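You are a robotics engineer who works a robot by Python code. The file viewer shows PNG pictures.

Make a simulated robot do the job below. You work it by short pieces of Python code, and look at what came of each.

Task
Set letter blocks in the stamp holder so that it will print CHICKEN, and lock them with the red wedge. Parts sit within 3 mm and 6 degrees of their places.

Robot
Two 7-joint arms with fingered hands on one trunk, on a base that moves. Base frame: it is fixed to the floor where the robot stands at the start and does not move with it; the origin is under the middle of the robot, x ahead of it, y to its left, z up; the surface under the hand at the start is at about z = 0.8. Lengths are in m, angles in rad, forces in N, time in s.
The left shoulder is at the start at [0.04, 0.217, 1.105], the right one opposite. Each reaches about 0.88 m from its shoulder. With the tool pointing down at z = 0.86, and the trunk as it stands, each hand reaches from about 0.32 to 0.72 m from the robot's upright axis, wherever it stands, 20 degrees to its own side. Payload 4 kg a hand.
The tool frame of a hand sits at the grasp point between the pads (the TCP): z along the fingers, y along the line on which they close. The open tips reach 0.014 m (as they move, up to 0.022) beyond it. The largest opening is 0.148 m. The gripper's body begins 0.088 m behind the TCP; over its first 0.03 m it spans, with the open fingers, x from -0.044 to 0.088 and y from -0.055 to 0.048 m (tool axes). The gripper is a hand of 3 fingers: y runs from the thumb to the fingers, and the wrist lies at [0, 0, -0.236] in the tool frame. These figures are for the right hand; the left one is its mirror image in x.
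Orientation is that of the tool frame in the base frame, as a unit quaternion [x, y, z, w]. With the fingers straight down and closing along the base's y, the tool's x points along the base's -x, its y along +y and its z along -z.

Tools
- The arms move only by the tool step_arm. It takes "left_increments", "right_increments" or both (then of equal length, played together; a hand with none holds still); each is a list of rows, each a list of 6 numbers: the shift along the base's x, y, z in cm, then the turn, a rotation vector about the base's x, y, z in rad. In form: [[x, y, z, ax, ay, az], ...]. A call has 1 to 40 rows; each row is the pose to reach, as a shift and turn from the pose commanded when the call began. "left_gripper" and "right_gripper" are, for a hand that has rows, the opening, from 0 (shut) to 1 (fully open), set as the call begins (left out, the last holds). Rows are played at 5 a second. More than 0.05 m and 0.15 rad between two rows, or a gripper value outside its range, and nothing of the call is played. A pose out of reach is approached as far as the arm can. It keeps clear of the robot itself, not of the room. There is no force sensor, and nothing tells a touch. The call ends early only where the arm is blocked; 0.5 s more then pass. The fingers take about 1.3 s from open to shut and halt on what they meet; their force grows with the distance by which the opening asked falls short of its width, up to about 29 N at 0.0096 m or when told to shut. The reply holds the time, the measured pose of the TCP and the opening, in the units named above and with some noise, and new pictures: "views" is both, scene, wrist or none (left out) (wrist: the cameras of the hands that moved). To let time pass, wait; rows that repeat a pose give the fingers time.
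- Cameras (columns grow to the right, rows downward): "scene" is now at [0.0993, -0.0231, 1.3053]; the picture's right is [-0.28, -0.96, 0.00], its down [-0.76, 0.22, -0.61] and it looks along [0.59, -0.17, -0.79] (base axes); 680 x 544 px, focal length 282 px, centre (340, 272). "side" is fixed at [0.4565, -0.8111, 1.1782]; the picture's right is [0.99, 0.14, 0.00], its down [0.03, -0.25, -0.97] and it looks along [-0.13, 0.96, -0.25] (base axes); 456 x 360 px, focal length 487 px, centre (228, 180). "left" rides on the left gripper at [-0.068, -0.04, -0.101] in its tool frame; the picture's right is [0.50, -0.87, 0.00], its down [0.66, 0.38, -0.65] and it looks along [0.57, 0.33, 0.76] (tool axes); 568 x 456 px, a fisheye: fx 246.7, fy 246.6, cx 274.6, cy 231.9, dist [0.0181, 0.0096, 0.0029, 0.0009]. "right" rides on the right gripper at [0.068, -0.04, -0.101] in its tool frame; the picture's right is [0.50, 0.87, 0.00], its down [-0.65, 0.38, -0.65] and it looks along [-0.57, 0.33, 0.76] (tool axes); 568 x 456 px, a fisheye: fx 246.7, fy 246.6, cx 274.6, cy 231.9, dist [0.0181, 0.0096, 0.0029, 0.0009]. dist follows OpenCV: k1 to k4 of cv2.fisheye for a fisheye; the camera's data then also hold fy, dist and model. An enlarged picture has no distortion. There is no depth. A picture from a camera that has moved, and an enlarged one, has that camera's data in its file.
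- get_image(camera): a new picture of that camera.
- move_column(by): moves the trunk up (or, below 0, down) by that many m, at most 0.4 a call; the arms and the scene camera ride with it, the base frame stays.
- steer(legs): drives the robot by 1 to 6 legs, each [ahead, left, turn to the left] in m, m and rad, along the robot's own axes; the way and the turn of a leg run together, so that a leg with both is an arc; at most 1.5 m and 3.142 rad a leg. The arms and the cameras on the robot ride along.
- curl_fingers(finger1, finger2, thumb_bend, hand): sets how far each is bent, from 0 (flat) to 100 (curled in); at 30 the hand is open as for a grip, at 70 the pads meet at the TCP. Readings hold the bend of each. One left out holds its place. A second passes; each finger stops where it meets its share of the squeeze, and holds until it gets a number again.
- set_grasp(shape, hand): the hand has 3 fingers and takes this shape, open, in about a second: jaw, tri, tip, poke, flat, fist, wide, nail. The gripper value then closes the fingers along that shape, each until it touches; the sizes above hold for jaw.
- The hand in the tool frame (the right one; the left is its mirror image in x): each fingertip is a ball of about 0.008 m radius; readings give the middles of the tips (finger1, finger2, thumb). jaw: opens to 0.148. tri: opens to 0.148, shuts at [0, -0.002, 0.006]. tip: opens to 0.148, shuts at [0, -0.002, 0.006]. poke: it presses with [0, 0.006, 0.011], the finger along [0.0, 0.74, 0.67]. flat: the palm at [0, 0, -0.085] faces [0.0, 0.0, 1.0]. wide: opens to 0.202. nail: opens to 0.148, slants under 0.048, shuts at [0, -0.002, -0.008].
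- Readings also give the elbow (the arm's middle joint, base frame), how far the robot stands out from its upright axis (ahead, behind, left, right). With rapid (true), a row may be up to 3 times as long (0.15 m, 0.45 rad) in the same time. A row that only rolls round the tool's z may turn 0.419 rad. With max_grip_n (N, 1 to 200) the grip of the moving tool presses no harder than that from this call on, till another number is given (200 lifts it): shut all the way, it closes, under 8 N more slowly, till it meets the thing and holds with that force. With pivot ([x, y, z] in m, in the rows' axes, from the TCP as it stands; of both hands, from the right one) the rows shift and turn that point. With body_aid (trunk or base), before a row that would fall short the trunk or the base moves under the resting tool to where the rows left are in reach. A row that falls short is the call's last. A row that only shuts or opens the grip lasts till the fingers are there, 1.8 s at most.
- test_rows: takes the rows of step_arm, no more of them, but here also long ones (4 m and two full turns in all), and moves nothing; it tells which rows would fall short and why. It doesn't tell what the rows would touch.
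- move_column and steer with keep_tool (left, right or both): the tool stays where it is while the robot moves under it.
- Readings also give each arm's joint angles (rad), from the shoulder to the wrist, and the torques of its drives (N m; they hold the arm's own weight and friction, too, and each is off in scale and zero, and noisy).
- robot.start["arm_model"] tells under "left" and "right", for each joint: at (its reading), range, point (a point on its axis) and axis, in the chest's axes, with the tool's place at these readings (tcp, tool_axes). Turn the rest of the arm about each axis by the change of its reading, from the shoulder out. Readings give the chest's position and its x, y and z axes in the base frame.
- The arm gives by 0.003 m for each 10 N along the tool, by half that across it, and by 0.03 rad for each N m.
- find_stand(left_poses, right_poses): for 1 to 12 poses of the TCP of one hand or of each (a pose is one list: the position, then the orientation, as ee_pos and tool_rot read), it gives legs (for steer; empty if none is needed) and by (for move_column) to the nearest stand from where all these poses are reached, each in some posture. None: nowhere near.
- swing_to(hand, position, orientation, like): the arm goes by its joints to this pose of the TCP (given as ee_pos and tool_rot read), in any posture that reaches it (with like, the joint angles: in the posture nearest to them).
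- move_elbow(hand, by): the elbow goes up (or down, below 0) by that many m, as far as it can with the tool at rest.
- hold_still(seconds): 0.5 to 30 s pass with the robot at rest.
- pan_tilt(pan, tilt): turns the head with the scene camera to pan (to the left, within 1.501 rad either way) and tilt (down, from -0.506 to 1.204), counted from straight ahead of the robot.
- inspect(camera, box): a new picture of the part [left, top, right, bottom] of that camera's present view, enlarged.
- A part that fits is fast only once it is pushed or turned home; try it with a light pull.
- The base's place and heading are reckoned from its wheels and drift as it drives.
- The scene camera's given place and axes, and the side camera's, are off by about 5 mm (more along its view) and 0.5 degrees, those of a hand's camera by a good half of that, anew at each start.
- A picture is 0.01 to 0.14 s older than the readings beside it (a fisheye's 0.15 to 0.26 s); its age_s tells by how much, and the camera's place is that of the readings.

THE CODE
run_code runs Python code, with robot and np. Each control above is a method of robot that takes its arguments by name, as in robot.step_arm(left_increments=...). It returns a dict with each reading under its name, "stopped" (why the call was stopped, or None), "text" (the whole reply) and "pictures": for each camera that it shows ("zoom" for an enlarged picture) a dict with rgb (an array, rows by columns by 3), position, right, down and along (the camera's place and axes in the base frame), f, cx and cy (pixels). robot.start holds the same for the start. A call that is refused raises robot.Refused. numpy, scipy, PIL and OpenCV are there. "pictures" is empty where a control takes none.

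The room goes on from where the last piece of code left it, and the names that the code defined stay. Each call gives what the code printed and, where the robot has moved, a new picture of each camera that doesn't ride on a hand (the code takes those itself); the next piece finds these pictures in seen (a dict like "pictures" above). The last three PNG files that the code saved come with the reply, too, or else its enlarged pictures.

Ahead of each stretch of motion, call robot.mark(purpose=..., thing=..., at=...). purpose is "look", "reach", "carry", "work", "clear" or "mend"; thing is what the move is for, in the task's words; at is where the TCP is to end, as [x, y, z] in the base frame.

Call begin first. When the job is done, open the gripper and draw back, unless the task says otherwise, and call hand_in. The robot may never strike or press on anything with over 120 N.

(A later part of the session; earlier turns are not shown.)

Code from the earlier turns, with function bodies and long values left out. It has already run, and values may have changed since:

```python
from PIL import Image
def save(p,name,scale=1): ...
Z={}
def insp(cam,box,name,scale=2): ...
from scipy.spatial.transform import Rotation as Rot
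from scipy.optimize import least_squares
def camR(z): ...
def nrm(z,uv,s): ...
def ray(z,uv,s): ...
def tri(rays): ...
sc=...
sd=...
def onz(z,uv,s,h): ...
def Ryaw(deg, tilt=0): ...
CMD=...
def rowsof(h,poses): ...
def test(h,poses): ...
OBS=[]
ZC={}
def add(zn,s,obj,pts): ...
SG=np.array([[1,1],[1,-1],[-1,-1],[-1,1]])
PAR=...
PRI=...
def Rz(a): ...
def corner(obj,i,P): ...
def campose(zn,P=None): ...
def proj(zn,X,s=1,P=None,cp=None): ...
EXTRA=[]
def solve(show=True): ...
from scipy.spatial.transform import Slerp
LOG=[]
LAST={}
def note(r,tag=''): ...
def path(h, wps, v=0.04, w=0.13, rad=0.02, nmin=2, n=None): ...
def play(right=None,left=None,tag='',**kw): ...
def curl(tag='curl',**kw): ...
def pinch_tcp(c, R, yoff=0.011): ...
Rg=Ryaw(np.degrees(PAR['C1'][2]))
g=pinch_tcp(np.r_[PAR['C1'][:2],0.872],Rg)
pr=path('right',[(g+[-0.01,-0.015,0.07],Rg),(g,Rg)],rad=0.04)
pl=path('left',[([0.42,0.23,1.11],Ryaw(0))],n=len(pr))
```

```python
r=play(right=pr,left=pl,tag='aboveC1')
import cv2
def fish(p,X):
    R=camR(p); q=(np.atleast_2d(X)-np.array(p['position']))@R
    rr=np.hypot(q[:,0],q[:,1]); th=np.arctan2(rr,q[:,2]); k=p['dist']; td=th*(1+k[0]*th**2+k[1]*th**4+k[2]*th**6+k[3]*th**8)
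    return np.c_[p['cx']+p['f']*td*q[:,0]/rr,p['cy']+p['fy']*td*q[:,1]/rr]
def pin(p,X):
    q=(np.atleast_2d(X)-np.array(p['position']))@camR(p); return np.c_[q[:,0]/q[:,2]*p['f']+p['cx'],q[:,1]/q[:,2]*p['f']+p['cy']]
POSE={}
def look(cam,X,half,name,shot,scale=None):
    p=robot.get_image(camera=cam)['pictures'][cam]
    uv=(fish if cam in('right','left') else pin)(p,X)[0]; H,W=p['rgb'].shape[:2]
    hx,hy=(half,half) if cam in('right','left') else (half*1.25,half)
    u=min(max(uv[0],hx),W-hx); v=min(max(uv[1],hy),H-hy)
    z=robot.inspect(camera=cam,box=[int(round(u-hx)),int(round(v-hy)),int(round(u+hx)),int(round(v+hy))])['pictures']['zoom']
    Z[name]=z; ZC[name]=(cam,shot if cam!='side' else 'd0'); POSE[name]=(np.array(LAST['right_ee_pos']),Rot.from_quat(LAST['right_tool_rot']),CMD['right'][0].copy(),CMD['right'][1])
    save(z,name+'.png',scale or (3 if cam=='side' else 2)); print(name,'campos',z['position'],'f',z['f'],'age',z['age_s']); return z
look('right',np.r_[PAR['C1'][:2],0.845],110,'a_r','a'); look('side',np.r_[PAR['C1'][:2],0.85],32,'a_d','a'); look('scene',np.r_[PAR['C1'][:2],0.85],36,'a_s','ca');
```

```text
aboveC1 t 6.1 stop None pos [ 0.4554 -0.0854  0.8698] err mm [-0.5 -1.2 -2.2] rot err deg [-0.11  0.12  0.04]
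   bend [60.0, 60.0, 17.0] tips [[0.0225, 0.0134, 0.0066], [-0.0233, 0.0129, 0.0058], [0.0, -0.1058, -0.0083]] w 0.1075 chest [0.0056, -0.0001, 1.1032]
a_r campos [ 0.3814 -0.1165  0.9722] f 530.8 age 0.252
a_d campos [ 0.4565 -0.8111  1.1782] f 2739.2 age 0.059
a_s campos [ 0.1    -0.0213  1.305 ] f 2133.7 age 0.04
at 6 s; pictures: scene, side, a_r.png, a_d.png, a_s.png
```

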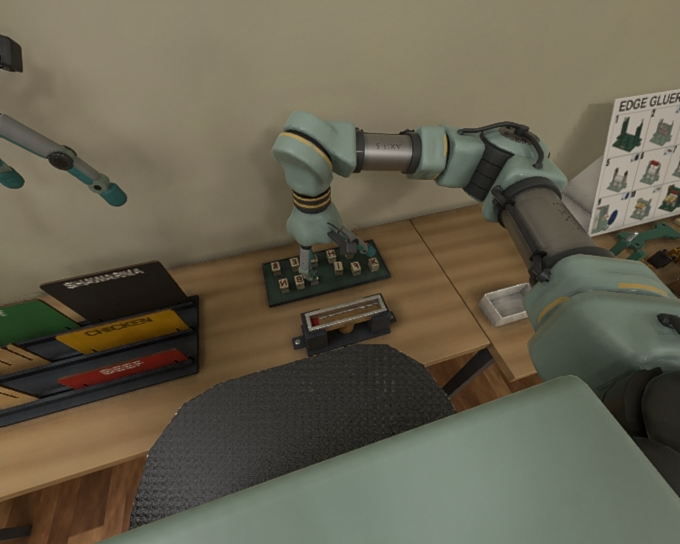

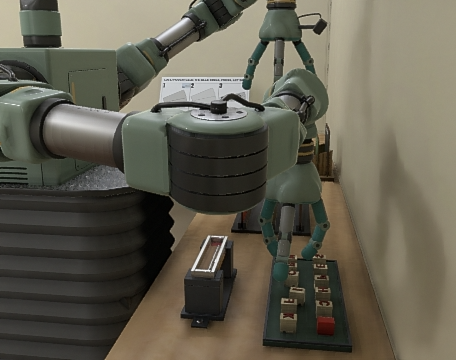

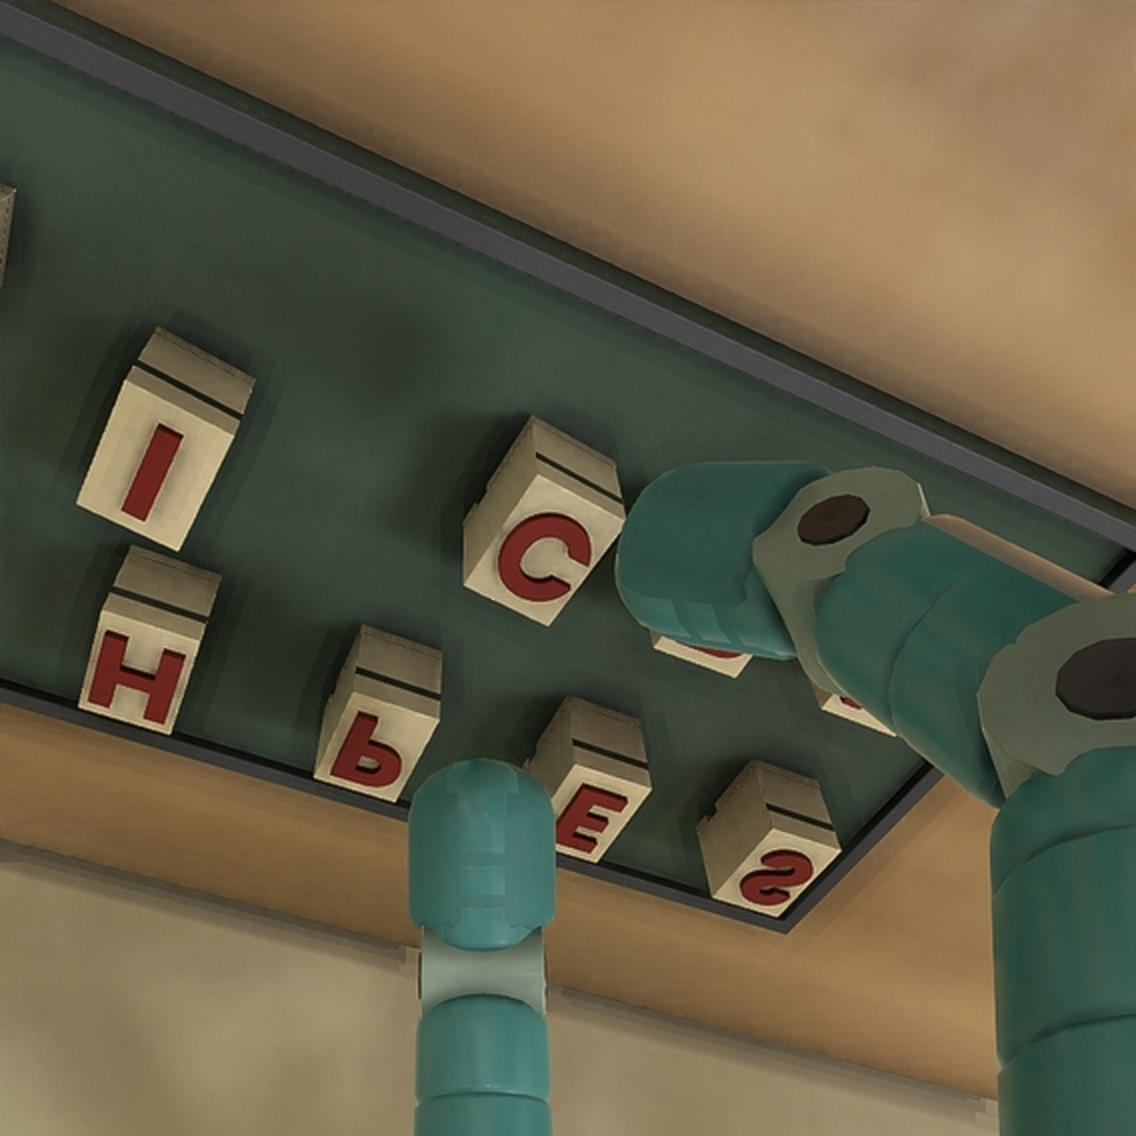

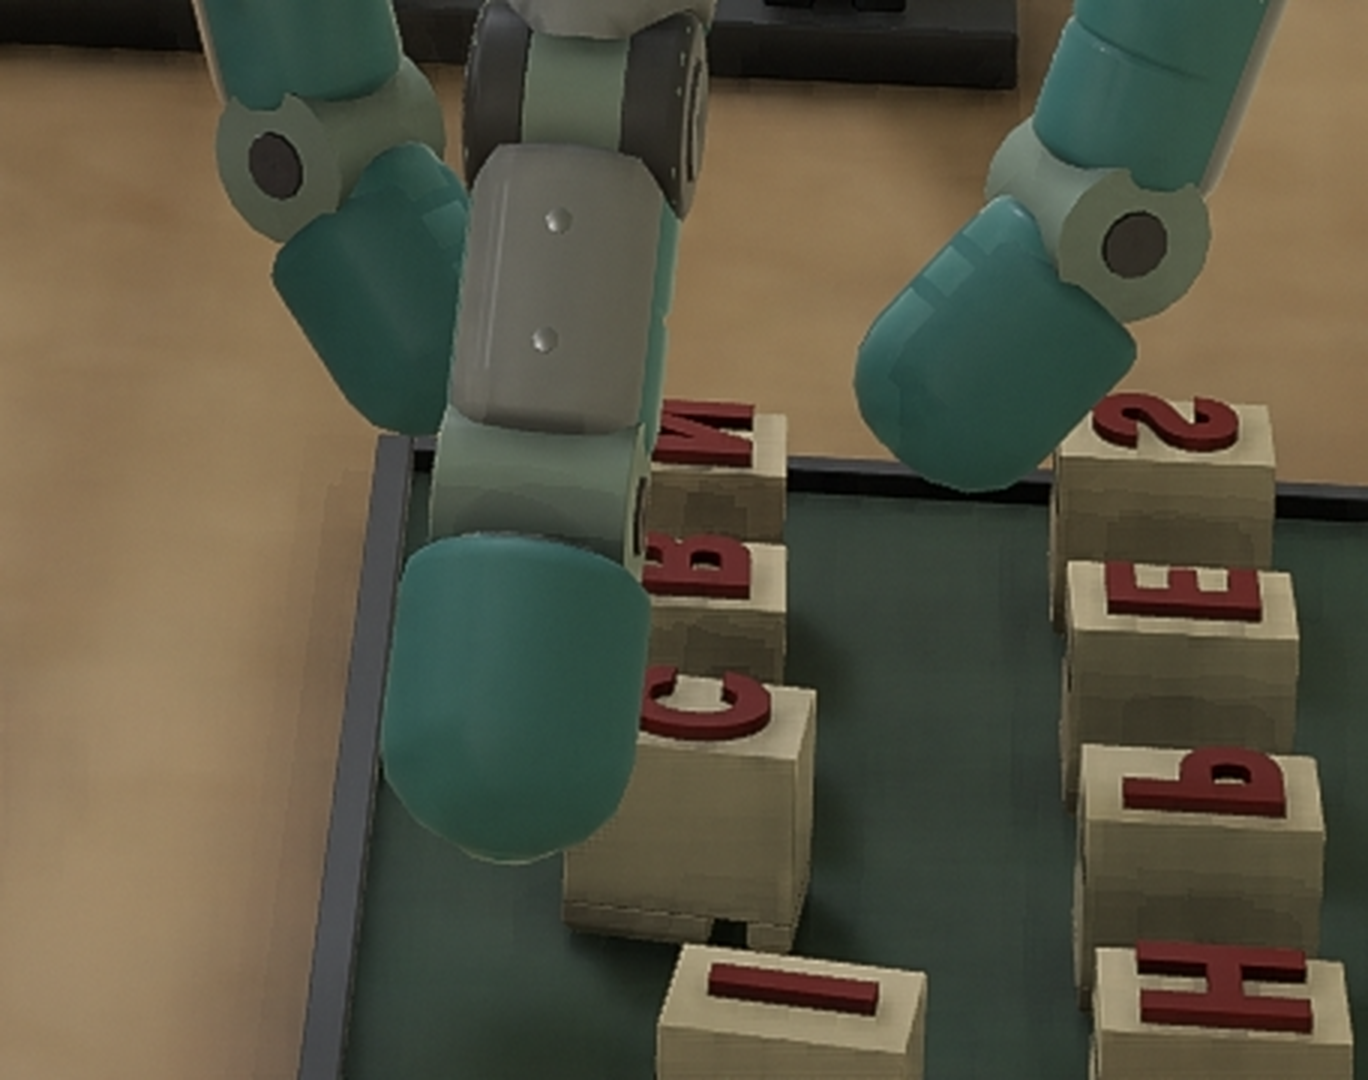

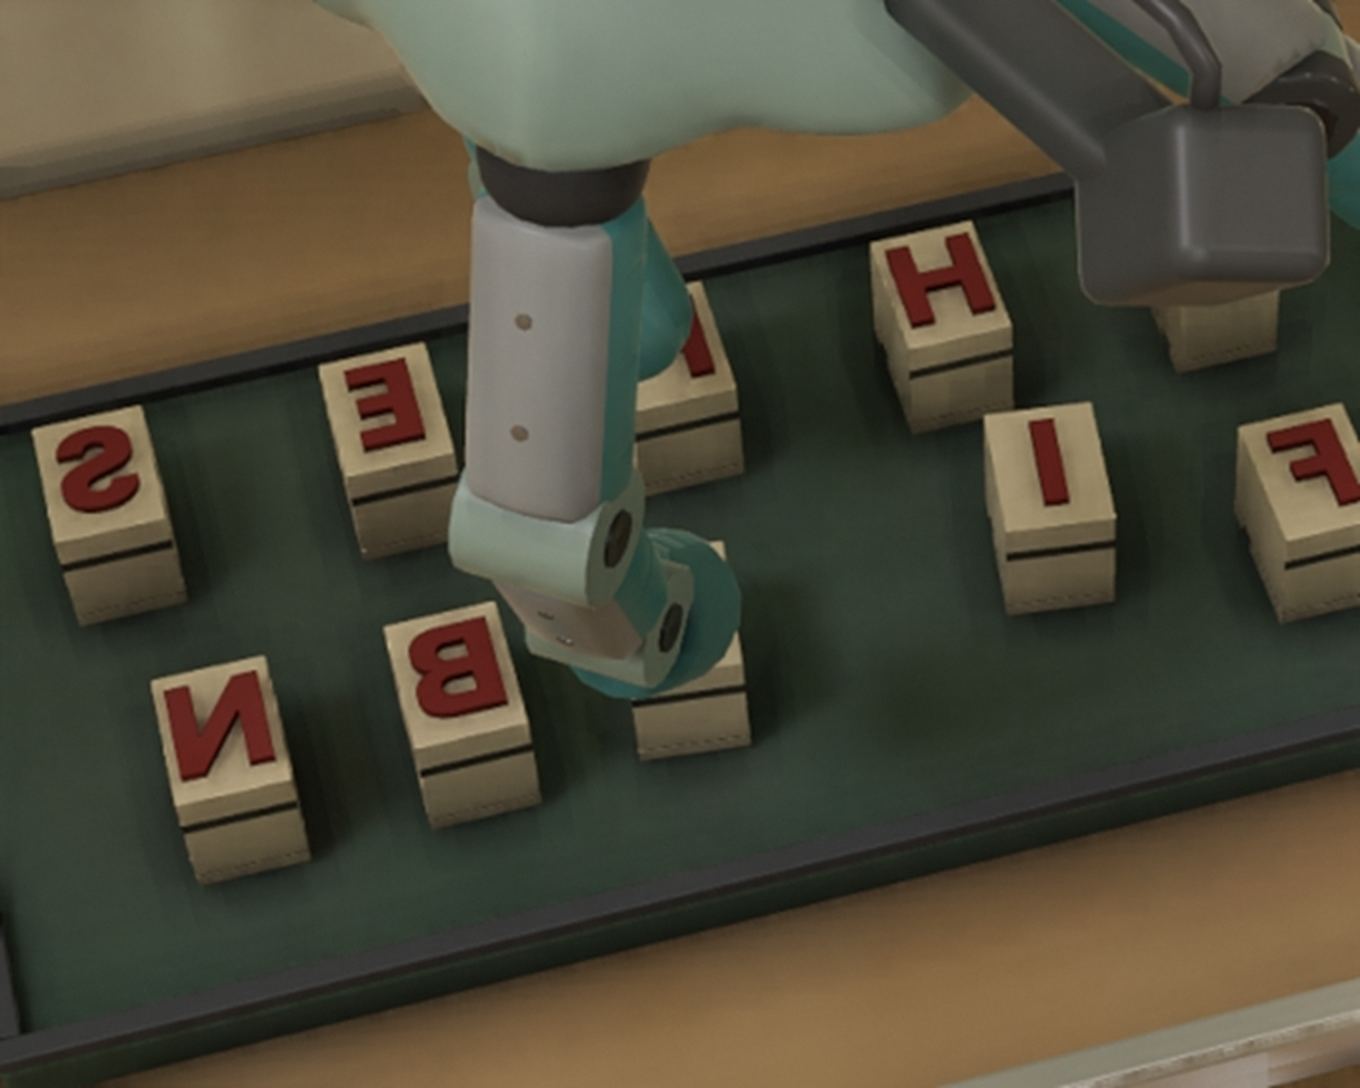

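```python
add('a_r',2,'I',[(178,550),(78,503),(126,381),(232,437)]); add('a_r',2,'C1',[(547,626),(464,584),(537,472),(626,518)])
add('a_r',2,'H',[(170,735),(79,707),(103,612),(202,644)]); add('a_r',2,'P',[(396,801),(314,776),(352,691),(440,719)])
add('a_r',2,'E',[(596,863),None,(568,760),(652,785)]); add('a_r',2,'S',[(779,916),(712,896),(768,825),(840,849)]); add('a_r',2,'B',[(736,677),(653,646)])
add('a_s',2,'S',[(32,428),(142,406),(170,519),(56,543)]); add('a_s',2,'E',[(318,366),(425,343),None,(350,477)]); add('a_s',2,'H',[(869,242),(972,221),(1013,327),(906,349)])
add('a_s',2,'I',[(984,414),(1091,402),(1115,518),(1005,531)]); add('a_s',2,'N',[(151,680),(266,656),(295,777),(179,804)]); add('a_s',2,'B',[(384,626),(496,602),(530,721),(415,747)])
def newshot(sh,sp=0.001,sr=0.003):
    PAR['n_'+sh]=np.zeros(6); PRI['n_'+sh]=[sp]*3+[sr]*3
newshot('r0');newshot('a');newshot('ca',0.001,0.002)
# nominal hand camera in tool frame
zz=Z['a_r']; pT,RT=POSE['a_r'][:2]
print(RT.inv().apply(np.array(zz['position'])-pT),(RT.inv().as_matrix()@camR(zz)).T)
zz=Z['r1']; RT=Rot.from_quat(robot.start['right_tool_rot']); print(RT.inv().apply(np.array(zz['position'])-robot.start['right_ee_pos']),(RT.inv().as_matrix()@camR(zz)).T)
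_r=np.array([0.5,np.sqrt(3)/2,0]); _a=np.array([-0.568*1,0.328,0.755]); _a=np.array([-np.sqrt(3)/2*0.6553,0.5*0.6553,0.7554]); _a/=np.linalg.norm(_a)
RCT=np.array([_r,np.cross(_a,_r),_a]).T; OCT=np.array([0.0683,-0.0394,-0.101]); print(RCT.T)
```

```text
[ 0.0702 -0.0395 -0.1022] [[ 0.4984  0.8669 -0.0006]
 [-0.6546  0.3759 -0.6559]
 [-0.5684  0.3273  0.7549]]
[ 0.0689 -0.0389 -0.1001] [[ 0.5022  0.8647  0.0013]
 [-0.6545  0.3811 -0.653 ]
 [-0.5652  0.3271  0.7574]]
[[ 0.5     0.866   0.    ]
 [-0.6542  0.3777 -0.6553]
 [-0.5675  0.3276  0.7554]]
at 6 s; pictures: none, as the robot has not moved
```

```python
SH={}  # hand shots: id -> dict(cmd p, cmd R, measurements)
for k in ['n_r0','n_a']: PAR.pop(k); PRI.pop(k)
PAR['off']=np.zeros(6); PRI['off']=[.0015]*3+[.004]*3
def handshot(sh,zn,pose=None):
    pm,Rm,pc,Rc=pose or POSE[zn]; z=Z[zn]
    Rcam=Rot.from_matrix(camR(z)@RCT.T); pcam=np.array(z['position'])-Rc.apply(OCT)
    SH[sh]=dict(pc=pc,Rc=Rc,meas=[np.r_[pm-pc,(Rm*Rc.inv()).as_rotvec()],np.r_[pcam-pc,(Rcam*Rc.inv()).as_rotvec()]])
    PAR['T_'+sh]=np.mean(SH[sh]['meas'],0)
def toolpose(sh,P=None):
    P=P or PAR; t=P['T_'+sh]; s=SH[sh]; return s['pc']+t[:3], (Rot.from_rotvec(t[3:])*s['Rc']).as_matrix()
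def campose(zn,P=None):
    P=P or PAR; z=Z[zn]; c,sh=ZC[zn]
    if c=='right':
        p,Rt=toolpose(sh,P); o=p+Rt@OCT; R=Rt@RCT
    else:
        R=camR(z); o=np.array(z['position'],float)
        if 'n_'+sh in P:
            n=P['n_'+sh]; o=o+n[:3]; R=Rot.from_rotvec(n[3:]).as_matrix()@R
    m=P['m_'+c]; return o+R@m[:3], R@Rot.from_rotvec(m[3:]).as_matrix()
def shotres(P):
    out=[]
    for sh,s in SH.items():
        if 'T_'+sh not in P: continue
        for m in s['meas']: out.append((P['T_'+sh]-m)/np.array([.0008]*3+[.002]*3))
        out.append((P['T_'+sh]-P['off'])/np.array([.0008]*3+[.003]*3))
    return np.concatenate(out)
handshot('r0','r1',(np.array(robot.start['right_ee_pos']),Rot.from_quat(robot.start['right_tool_rot']),np.array(robot.start['right_ee_pos']),Ryaw(0)))
SH['r0']['meas'].append(np.r_[np.array(LOG[0][3]['right_ee_pos'])-SH['r0']['pc'],(Rot.from_quat(LOG[0][3]['right_tool_rot'])*Ryaw(0).inv()).as_rotvec()])
handshot('a','a_r'); ZC['r3']=('right','r0')
newshot('c0',0.0008,0.002)
def tip(i,bend):
    r=0.082-(bend-30)*0.00185; a=np.radians([30,150,-90][i]); return np.array([r*np.cos(a),r*np.sin(a),0.006])
def wray(zn,uv,s,P=None):
    o,R=campose(zn,P); d=R@nrm(Z[zn],uv,s); return o,d/np.linalg.norm(d)
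TAN=[('r3',2,'r0',1,30,(578,305)),('a_r',2,'a',1,60,(482,759)),('a_r',2,'a',0,60,(617,565)),('a_d',3,'a',1,60,(855,380))]
COL=[('r3',2,'r0',1,30,578),('a_r',2,'a',1,60,482)]
def tipres(P):
    out=[]
    for zn,s,sh,i,b,uv in TAN:
        p,Rt=toolpose(sh,P); c=p+Rt@tip(i,b); o,d=wray(zn,uv,s,P); out.append((np.linalg.norm(np.cross(c-o,d))-0.008)/0.0005)
    for zn,s,sh,i,b,u in COL:
        p,Rt=toolpose(sh,P); out.append((proj(zn,p+Rt@tip(i,b),s,P)[0]-u)/2)
    for zn,s,uv in [('a_r',2,(833,518)),('a_d',3,(276,165)),('a_s',2,(670,628))]: out+=list((proj(zn,P['cap'],s,P)-uv)/2)
    return np.array(out)
PAR['cap']=tri([wray('a_r',(833,518),2),wray('a_d',(276,165),3)])[0]
EXTRA[:]=[shotres,tipres]
solve(); print(tipres(PAR))
def overlay(zn,s,pts=(),balls=(),segs=(),out=None):
    im=cv2.resize(np.asarray(Z[zn]['rgb']).astype('uint8'),None,fx=s,fy=s,interpolation=cv2.INTER_CUBIC); o,R=campose(zn)
    I=lambda uv:tuple(int(round((a-0.5)*16)) for a in uv)
    for X in pts: cv2.circle(im,I(proj(zn,X,s)),48,(0,255,0),1,cv2.LINE_AA,4)
    for A,B in segs: cv2.line(im,I(proj(zn,A,s)),I(proj(zn,B,s)),(0,255,255),1,cv2.LINE_AA,4)
    for c in balls:
        d=(c-o)/np.linalg.norm(c-o); e1=np.cross(d,[0,0,1.]); e1/=np.linalg.norm(e1); e2=np.cross(d,e1)
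        for a in np.linspace(0,2*np.pi,40): cv2.circle(im,I(proj(zn,c+0.008*(np.cos(a)*e1+np.sin(a)*e2),s)),20,(255,255,0),-1,cv2.LINE_AA,4)
    Image.fromarray(im).save((out or zn+'_o')+'.png')
p,Rt=toolpose('a'); B_=[p+Rt@tip(0,60),p+Rt@tip(1,60),p+Rt@np.array([0,-0.106,-0.008])]
overlay('a_r',2,balls=B_[:2]); overlay('a_d',3,balls=B_); overlay('a_s',2,balls=B_)
```

```text
rms px 1.27 worst [('r1', 'I', 2, array([3., 5.])), ('a_r', 'E', 2, array([5., 2.])), ('r1', 'H', 2, array([-1.,  5.])), ('r1', 'C2', 2, array([-1.,  4.]))]
top [0.8288] +- [0.0009]
bdim [0.022  0.0159] +- [0.0001 0.0001]
hold [ 0.3295 -0.1042  0.8717  0.0002] +- [0.0007 0.0007 0.0009 0.0023]
hdim [0.034  0.1398] +- [0.0001 0.0004]
Wd [0.0211 0.0144 0.8279] +- [0.0002 0.0003 0.0009]
S [ 0.5044 -0.0001  0.0039] +- [0.0008 0.0007 0.0069]
E [ 0.5045 -0.042   0.0092] +- [0.0008 0.0006 0.0071]
P [ 0.5046 -0.0838 -0.0041] +- [0.0008 0.0006 0.0073]
N [ 0.4545 -0.0091  0.0008] +- [0.0008 0.0007 0.0069]
B [ 0.4546 -0.0418  0.0014] +- [0.0007 0.0007 0.0065]
C1 [ 0.4567 -0.0738 -0.1133] +- [0.0007 0.0006 0.0072]
H [ 0.5046 -0.1257 -0.0084] +- [0.0007 0.0006 0.0061]
C2 [ 0.5047 -0.1677 -0.0013] +- [0.0007 0.0006 0.0074]
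W [ 0.5047 -0.2096 -0.0042] +- [0.0008 0.0006 0.0085]
I [ 0.4665 -0.1313 -0.1347] +- [0.0007 0.0006 0.0058]
F [ 0.4546 -0.1676 -0.001 ] +- [0.0007 0.0006 0.0074]
K [ 0.4547 -0.2096 -0.0027] +- [0.0007 0.0006 0.0069]
m_scene [ 0.0004  0.0036 -0.0049 -0.0001  0.0056  0.0038] +- [0.0017 0.0014 0.0017 0.0023 0.0028 0.0023]
m_side [ 0.0007  0.0001  0.0023 -0.003  -0.0019  0.0034] +- [0.0017 0.0011 0.0017 0.0009 0.0023 0.0012]
m_right [-0.0008 -0.0025  0.0018 -0.0003  0.     -0.0002] +- [0.0003 0.0004 0.0009 0.0017 0.0017 0.0022]
n_ca [-0.0002  0.0003 -0.     -0.0002 -0.     -0.0005] +- [0.0008 0.0009 0.0008 0.0016 0.0016 0.0015]
off [-0.0007 -0.0001 -0.0006  0.0001  0.0017 -0.0007] +- [0.0006 0.0007 0.0007 0.002  0.002  0.002 ]
T_r0 [-0.0005  0.0004 -0.0002  0.0003  0.0022 -0.0005] +- [0.0004 0.0005 0.0005 0.0011 0.0011 0.0011]
T_a [-0.0012 -0.0007 -0.0011 -0.0002  0.0021 -0.0013] +- [0.0005 0.0005 0.0005 0.0013 0.0013 0.0012]
n_c0 [-0.     -0.0002 -0.      0.      0.0001  0.    ] +- [0.0007 0.0007 0.0007 0.0016 0.0016 0.0015]
cap [ 0.4152 -0.0662  0.8801] +- [0.0007 0.0007 0.0009]
[ 0.0982 -0.306  -0.8217 -0.0006  0.1168  0.043  -0.6435  0.0008 -0.5181 -0.1286 -0.7161 -0.0206]
at 6 s; pictures: a_r_o.png, a_d_o.png, a_s_o.png
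```

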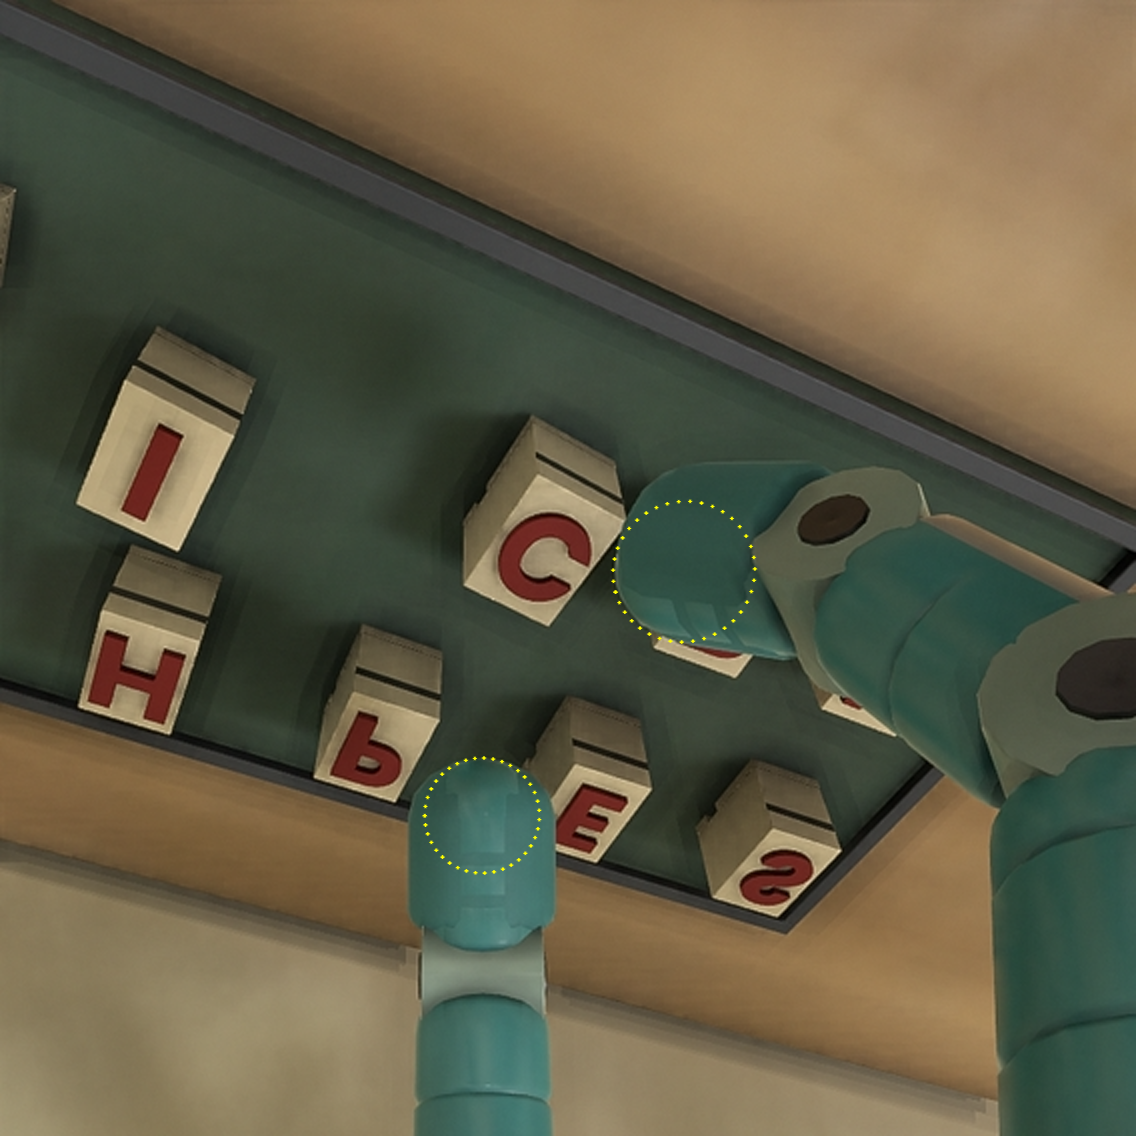

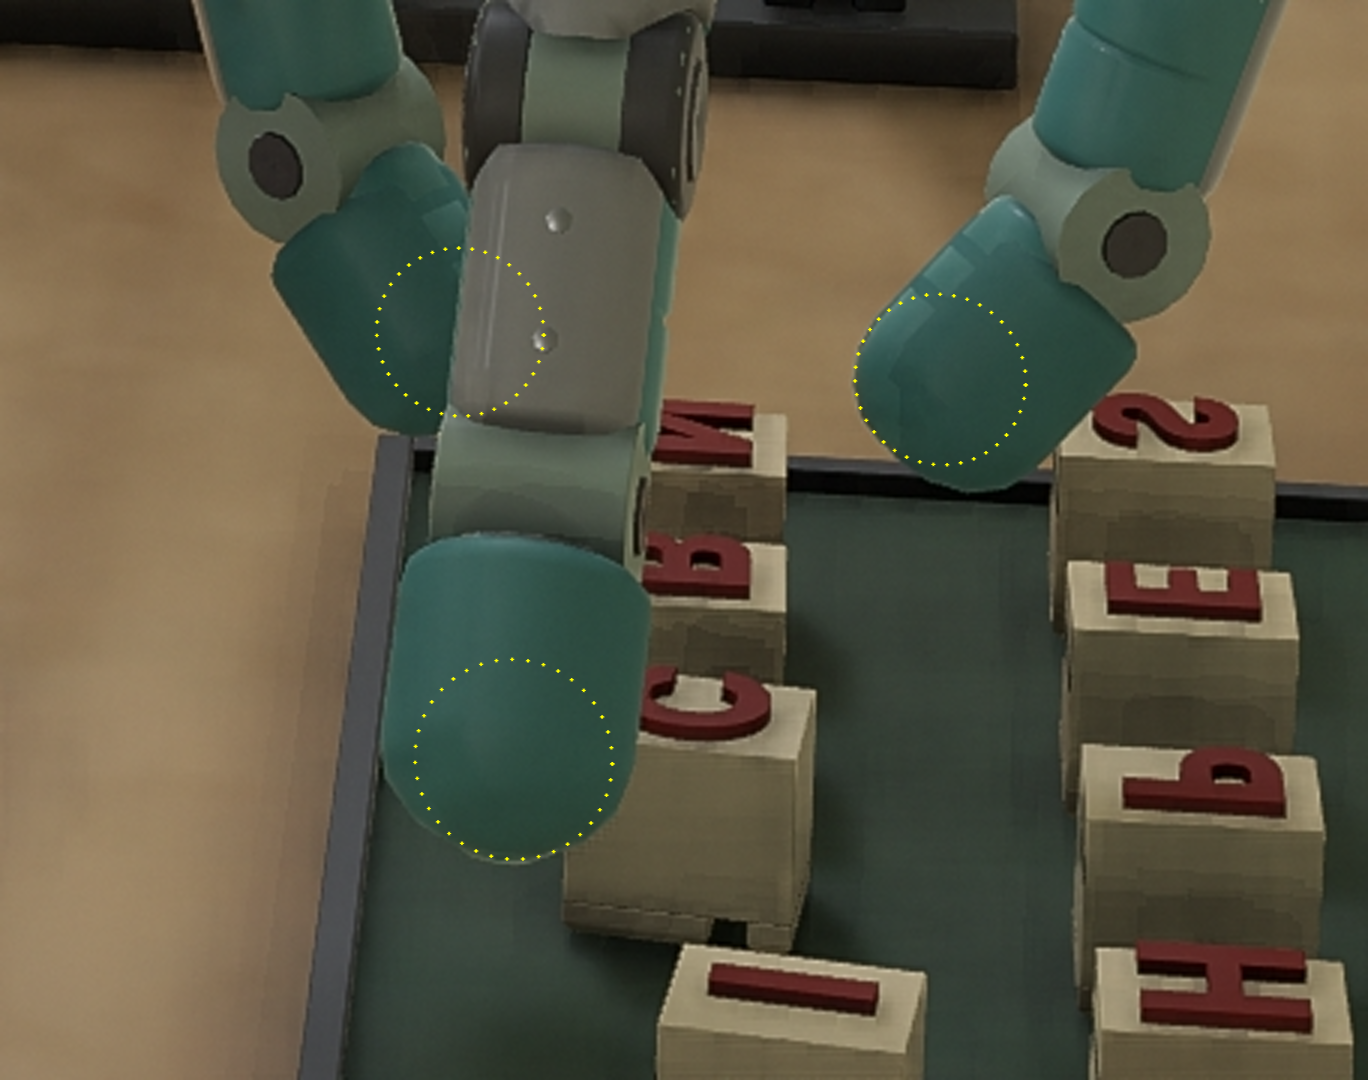

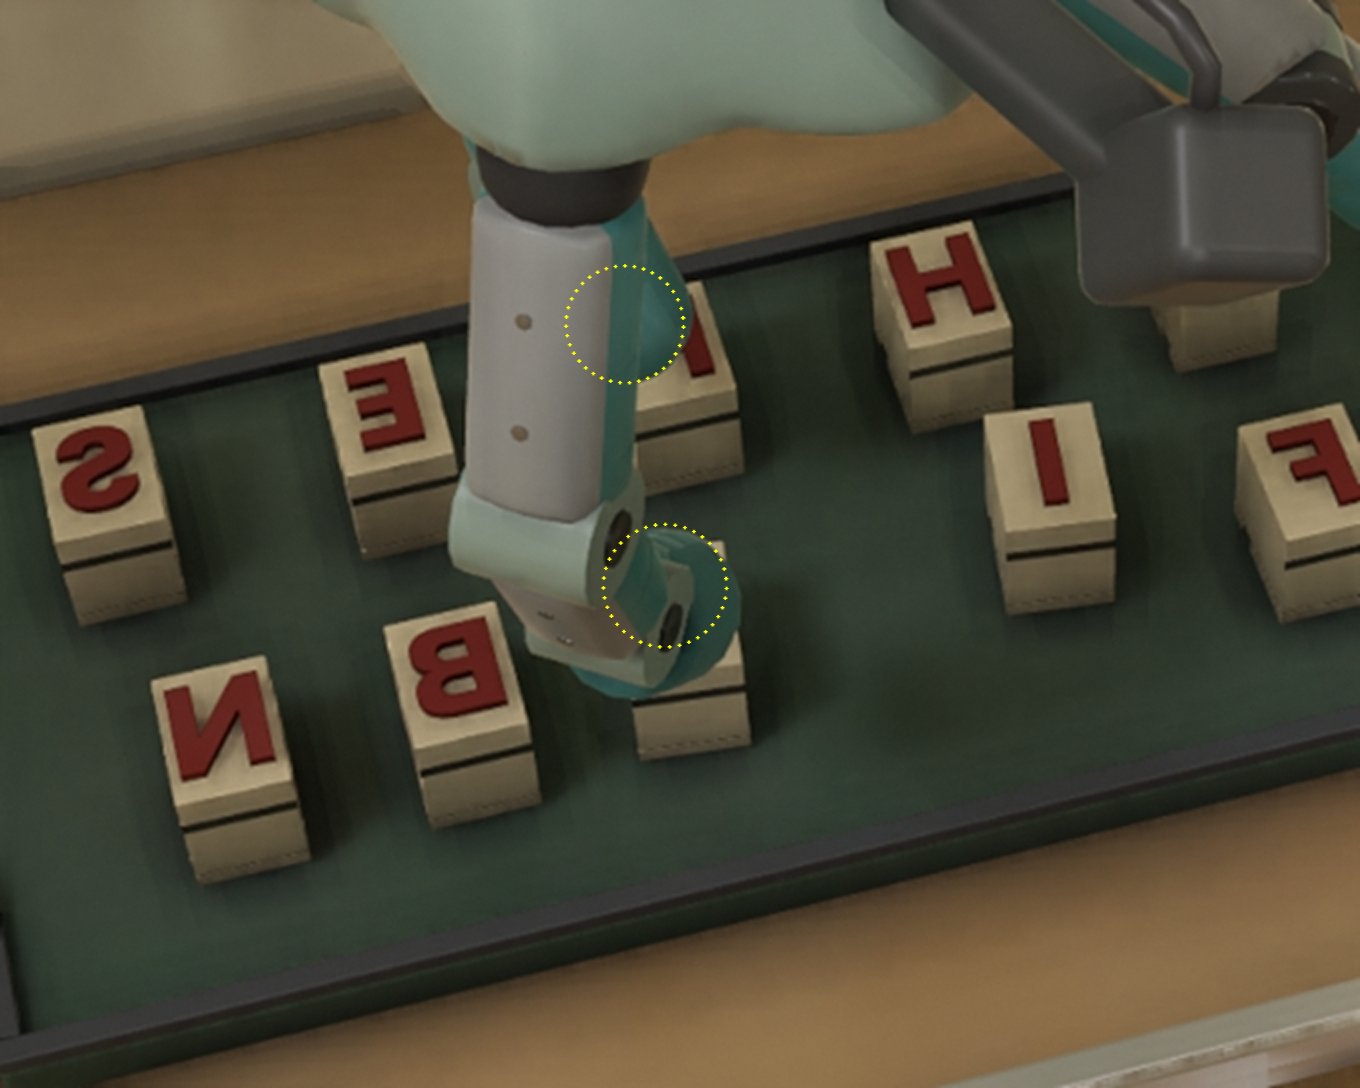

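```python
TILT=3.0; PP=np.array([0,0.011,0.006])
def Rp(yaw): return Ryaw(yaw)*Rot.from_rotvec([np.radians(TILT),0,0])
def cmd_for(X,R,off,pp=PP): return np.array(X)-R.apply(pp)-off[:3]
off=PAR['T_a'].copy()
Rg=Rp(np.degrees(PAR['C1'][2])); g=cmd_for(np.r_[PAR['C1'][:2],PAR['top']-0.0035],Rg,off); print(g)
robot.mark(purpose='reach',thing='letter block C',at=list(map(float,g)))
play(right=path('right',[(g+[0,0,0.015],Rg),(g,Rg)],v=0.015),tag='atC1')
look('right',np.r_[PAR['C1'][:2],0.825],70,'b_r','b'); look('side',np.r_[PAR['C1'][:2],0.83],30,'b_d','b');
```

```text
[ 0.4567 -0.0838  0.833 ]
atC1 t 7.8 stop None pos [ 0.4574 -0.0832  0.8333] err mm [0.7 0.6 0.3] rot err deg [-0.09  0.18 -0.05]
   bend [60.0, 60.0, 16.0] tips [[0.0225, 0.0134, 0.0066], [-0.0233, 0.0129, 0.0058], [0.0, -0.1058, -0.0083]] w 0.1074 chest [0.0056, -0.0, 1.1032]
b_r campos [ 0.3842 -0.1088  0.9377] f 934.3 age 0.236
b_d campos [ 0.4565 -0.8111  1.1782] f 2921.8 age 0.076
at 8 s; pictures: scene, side, b_r.png, b_d.png
```

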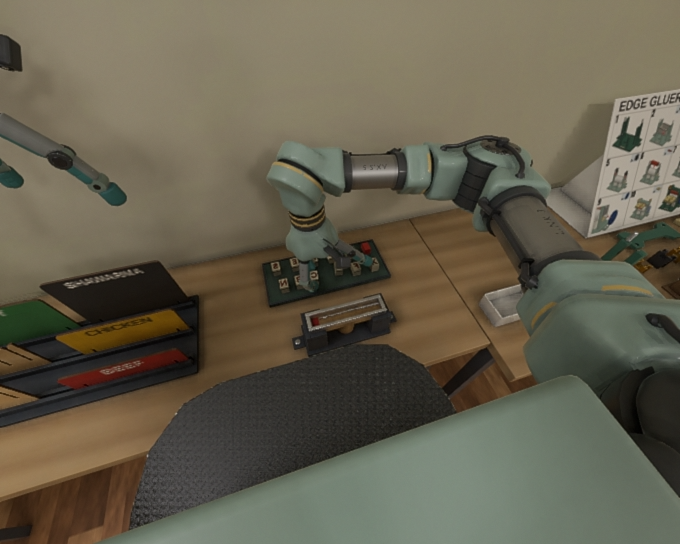

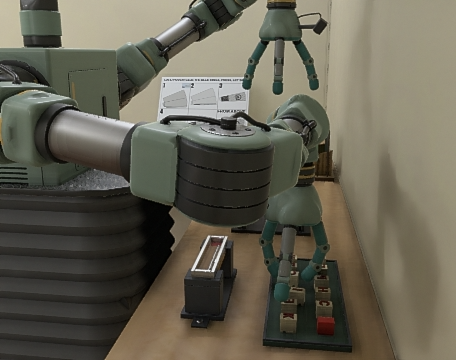

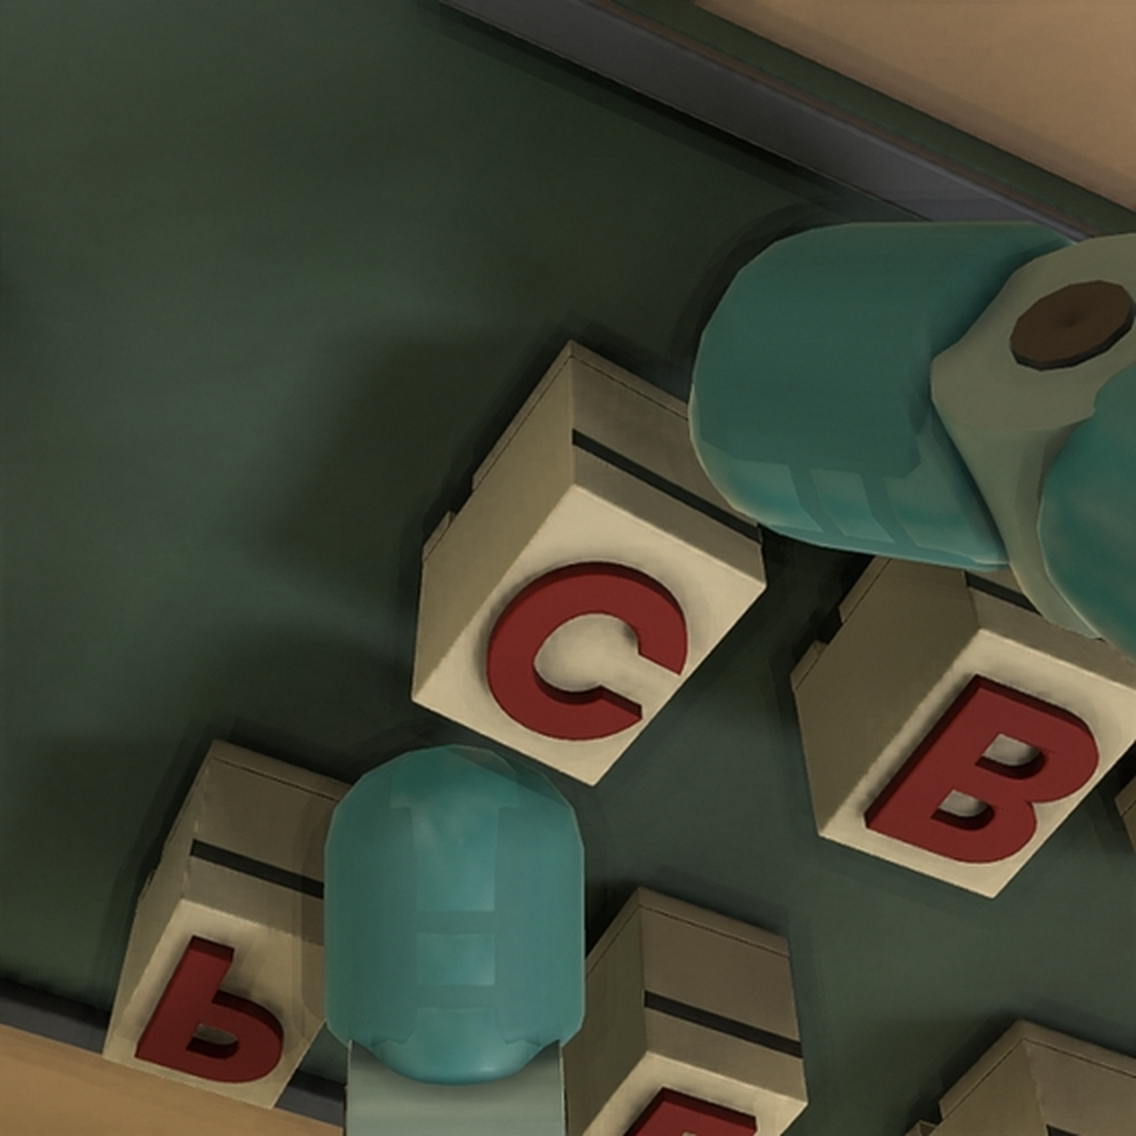

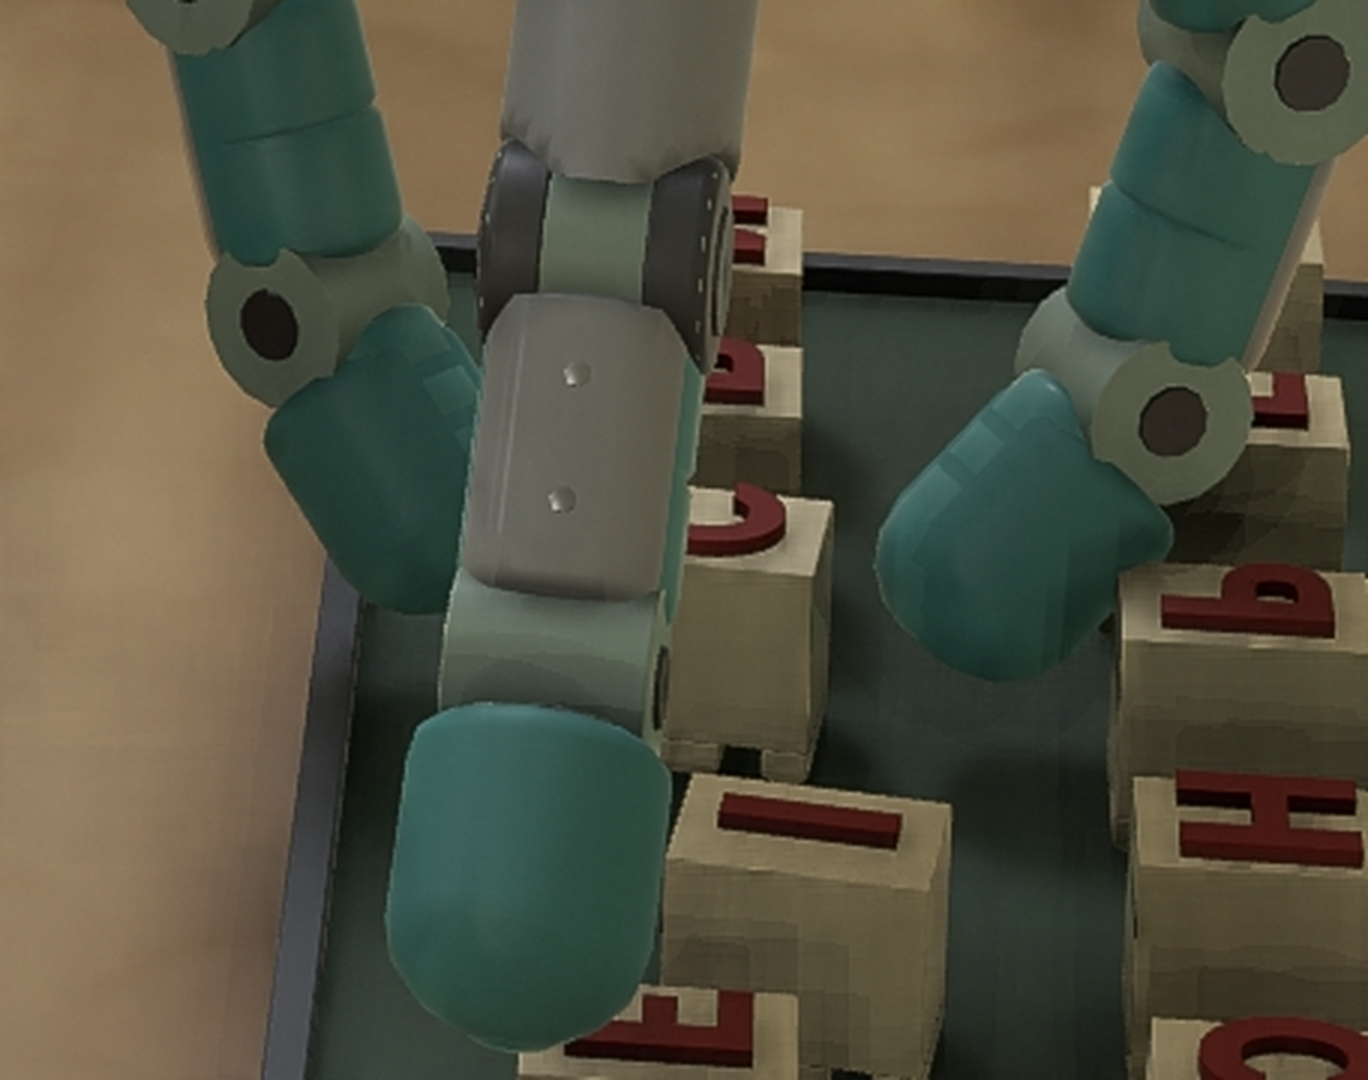

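```python
handshot('b','b_r')
add('b_r',2,'C1',[(594,786),(412,697),(575,484),(767,586)]); add('b_r',2,'B',[(994,898),(819,833),(981,628)]); add('b_r',2,'P',[None,(104,1056),(184,897)]); add('b_r',2,'E',{2:(648,1050),3:(807,1104)})
def tipres2(P):
    p,Rt=toolpose('a',P); ct=Rt.T@(P['cap']-p); p,Rt=toolpose('b',P); c=p+Rt@ct
    return np.r_[(proj('b_r',c,2,P)-(1072,324))/2,(proj('b_d',c,3,P)-(269,325))/2]
EXTRA.append(tipres2); TAN+= [('b_r',2,'b',1,60,(453,745)),('b_r',2,'b',0,60,(690,420)),('b_d',3,'b',1,60,(876,560))]; COL.append(('b_r',2,'b',1,60,454))
solve(['top','hold','C1','m_right','off','T_a','T_b']); print(tipres(PAR),tipres2(PAR))
p,Rt=toolpose('b'); print('block top centre in tool rel pinch pt',(Rt.T@(np.r_[PAR['C1'][:2],PAR['top']]-p)-PP)*1000)
```

```text
rms px 1.28 worst [('r1', 'I', 2, array([3., 5.])), ('a_r', 'E', 2, array([6., 2.])), ('r1', 'H', 2, array([-1.,  5.])), ('r1', 'C2', 2, array([-1.,  4.]))]
top [0.8286] +- [0.0007]
hold [ 0.3296 -0.1038  0.8715 -0.0001] +- [0.0006 0.0006 0.0007 0.0021]
C1 [ 0.4569 -0.0734 -0.1171] +- [0.0005 0.0005 0.0049]
m_right [-0.0009 -0.0025  0.0018 -0.0005  0.0004  0.0002] +- [0.0003 0.0004 0.0007 0.0015 0.0015 0.0019]
off [-0.0006  0.0002 -0.0001 -0.0004  0.0024 -0.001 ] +- [0.0005 0.0006 0.0006 0.0017 0.0018 0.0017]
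T_a [-0.0011 -0.0003 -0.001  -0.0001  0.0023 -0.0012] +- [0.0004 0.0004 0.0004 0.0013 0.0012 0.0012]
T_b [-0.0004  0.0004  0.0007 -0.0018  0.0042 -0.0016] +- [0.0004 0.0004 0.0004 0.0013 0.0013 0.0012]
[ 0.1729 -0.2215 -0.8252 -0.224  -0.0218 -0.6652  0.0871  0.0392  0.0137  0.3527 -0.3266  0.3241 -0.302  -0.0373 -1.0952  0.1448] [-0.336  -0.4079  0.0055 -0.4277]
block top centre in tool rel pinch pt [ 0.575  -0.7569 -1.4926]
at 8 s; pictures: none, as the robot has not moved
```

```python
g=CMD['right'][0]+Rt@np.array([0.0005,-0.0007,0.0021])
play(right=[(g,CMD['right'][1])],tag='fine')
curl(finger1=64,finger2=64)
look('right',np.r_[PAR['C1'][:2],0.825],70,'c_r','c'); look('side',np.r_[PAR['C1'][:2],0.83],30,'c_d','c');
```

```text
fine t 8.4 stop None pos [ 0.4547 -0.0832  0.831 ] err mm [-1.4  1.3  0.1] rot err deg [-0.09  0.18 -0.05]
   bend [60.0, 60.0, 16.0] tips [[0.0225, 0.0134, 0.0066], [-0.0233, 0.0129, 0.0058], [0.0, -0.1058, -0.0083]] w 0.1074 chest [0.0056, -0.0, 1.1032]
curl t 9.6 stop None pos [ 0.4547 -0.0832  0.831 ] err mm [-1.4  1.3  0.1] rot err deg [-0.09  0.18 -0.05]
   bend [64.0, 64.0, 16.0] tips [[0.0173, 0.0089, 0.0067], [-0.0165, 0.0086, 0.0054], [0.0, -0.1058, -0.0083]] w 0.1018 chest [0.0056, -0.0, 1.1032]
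c_r campos [ 0.3833 -0.1096  0.936 ] f 935.1 age 0.237
c_d campos [ 0.4565 -0.8111  1.1782] f 2921.8 age 0.077
at 10 s; pictures: scene, side, c_r.png, c_d.png
```

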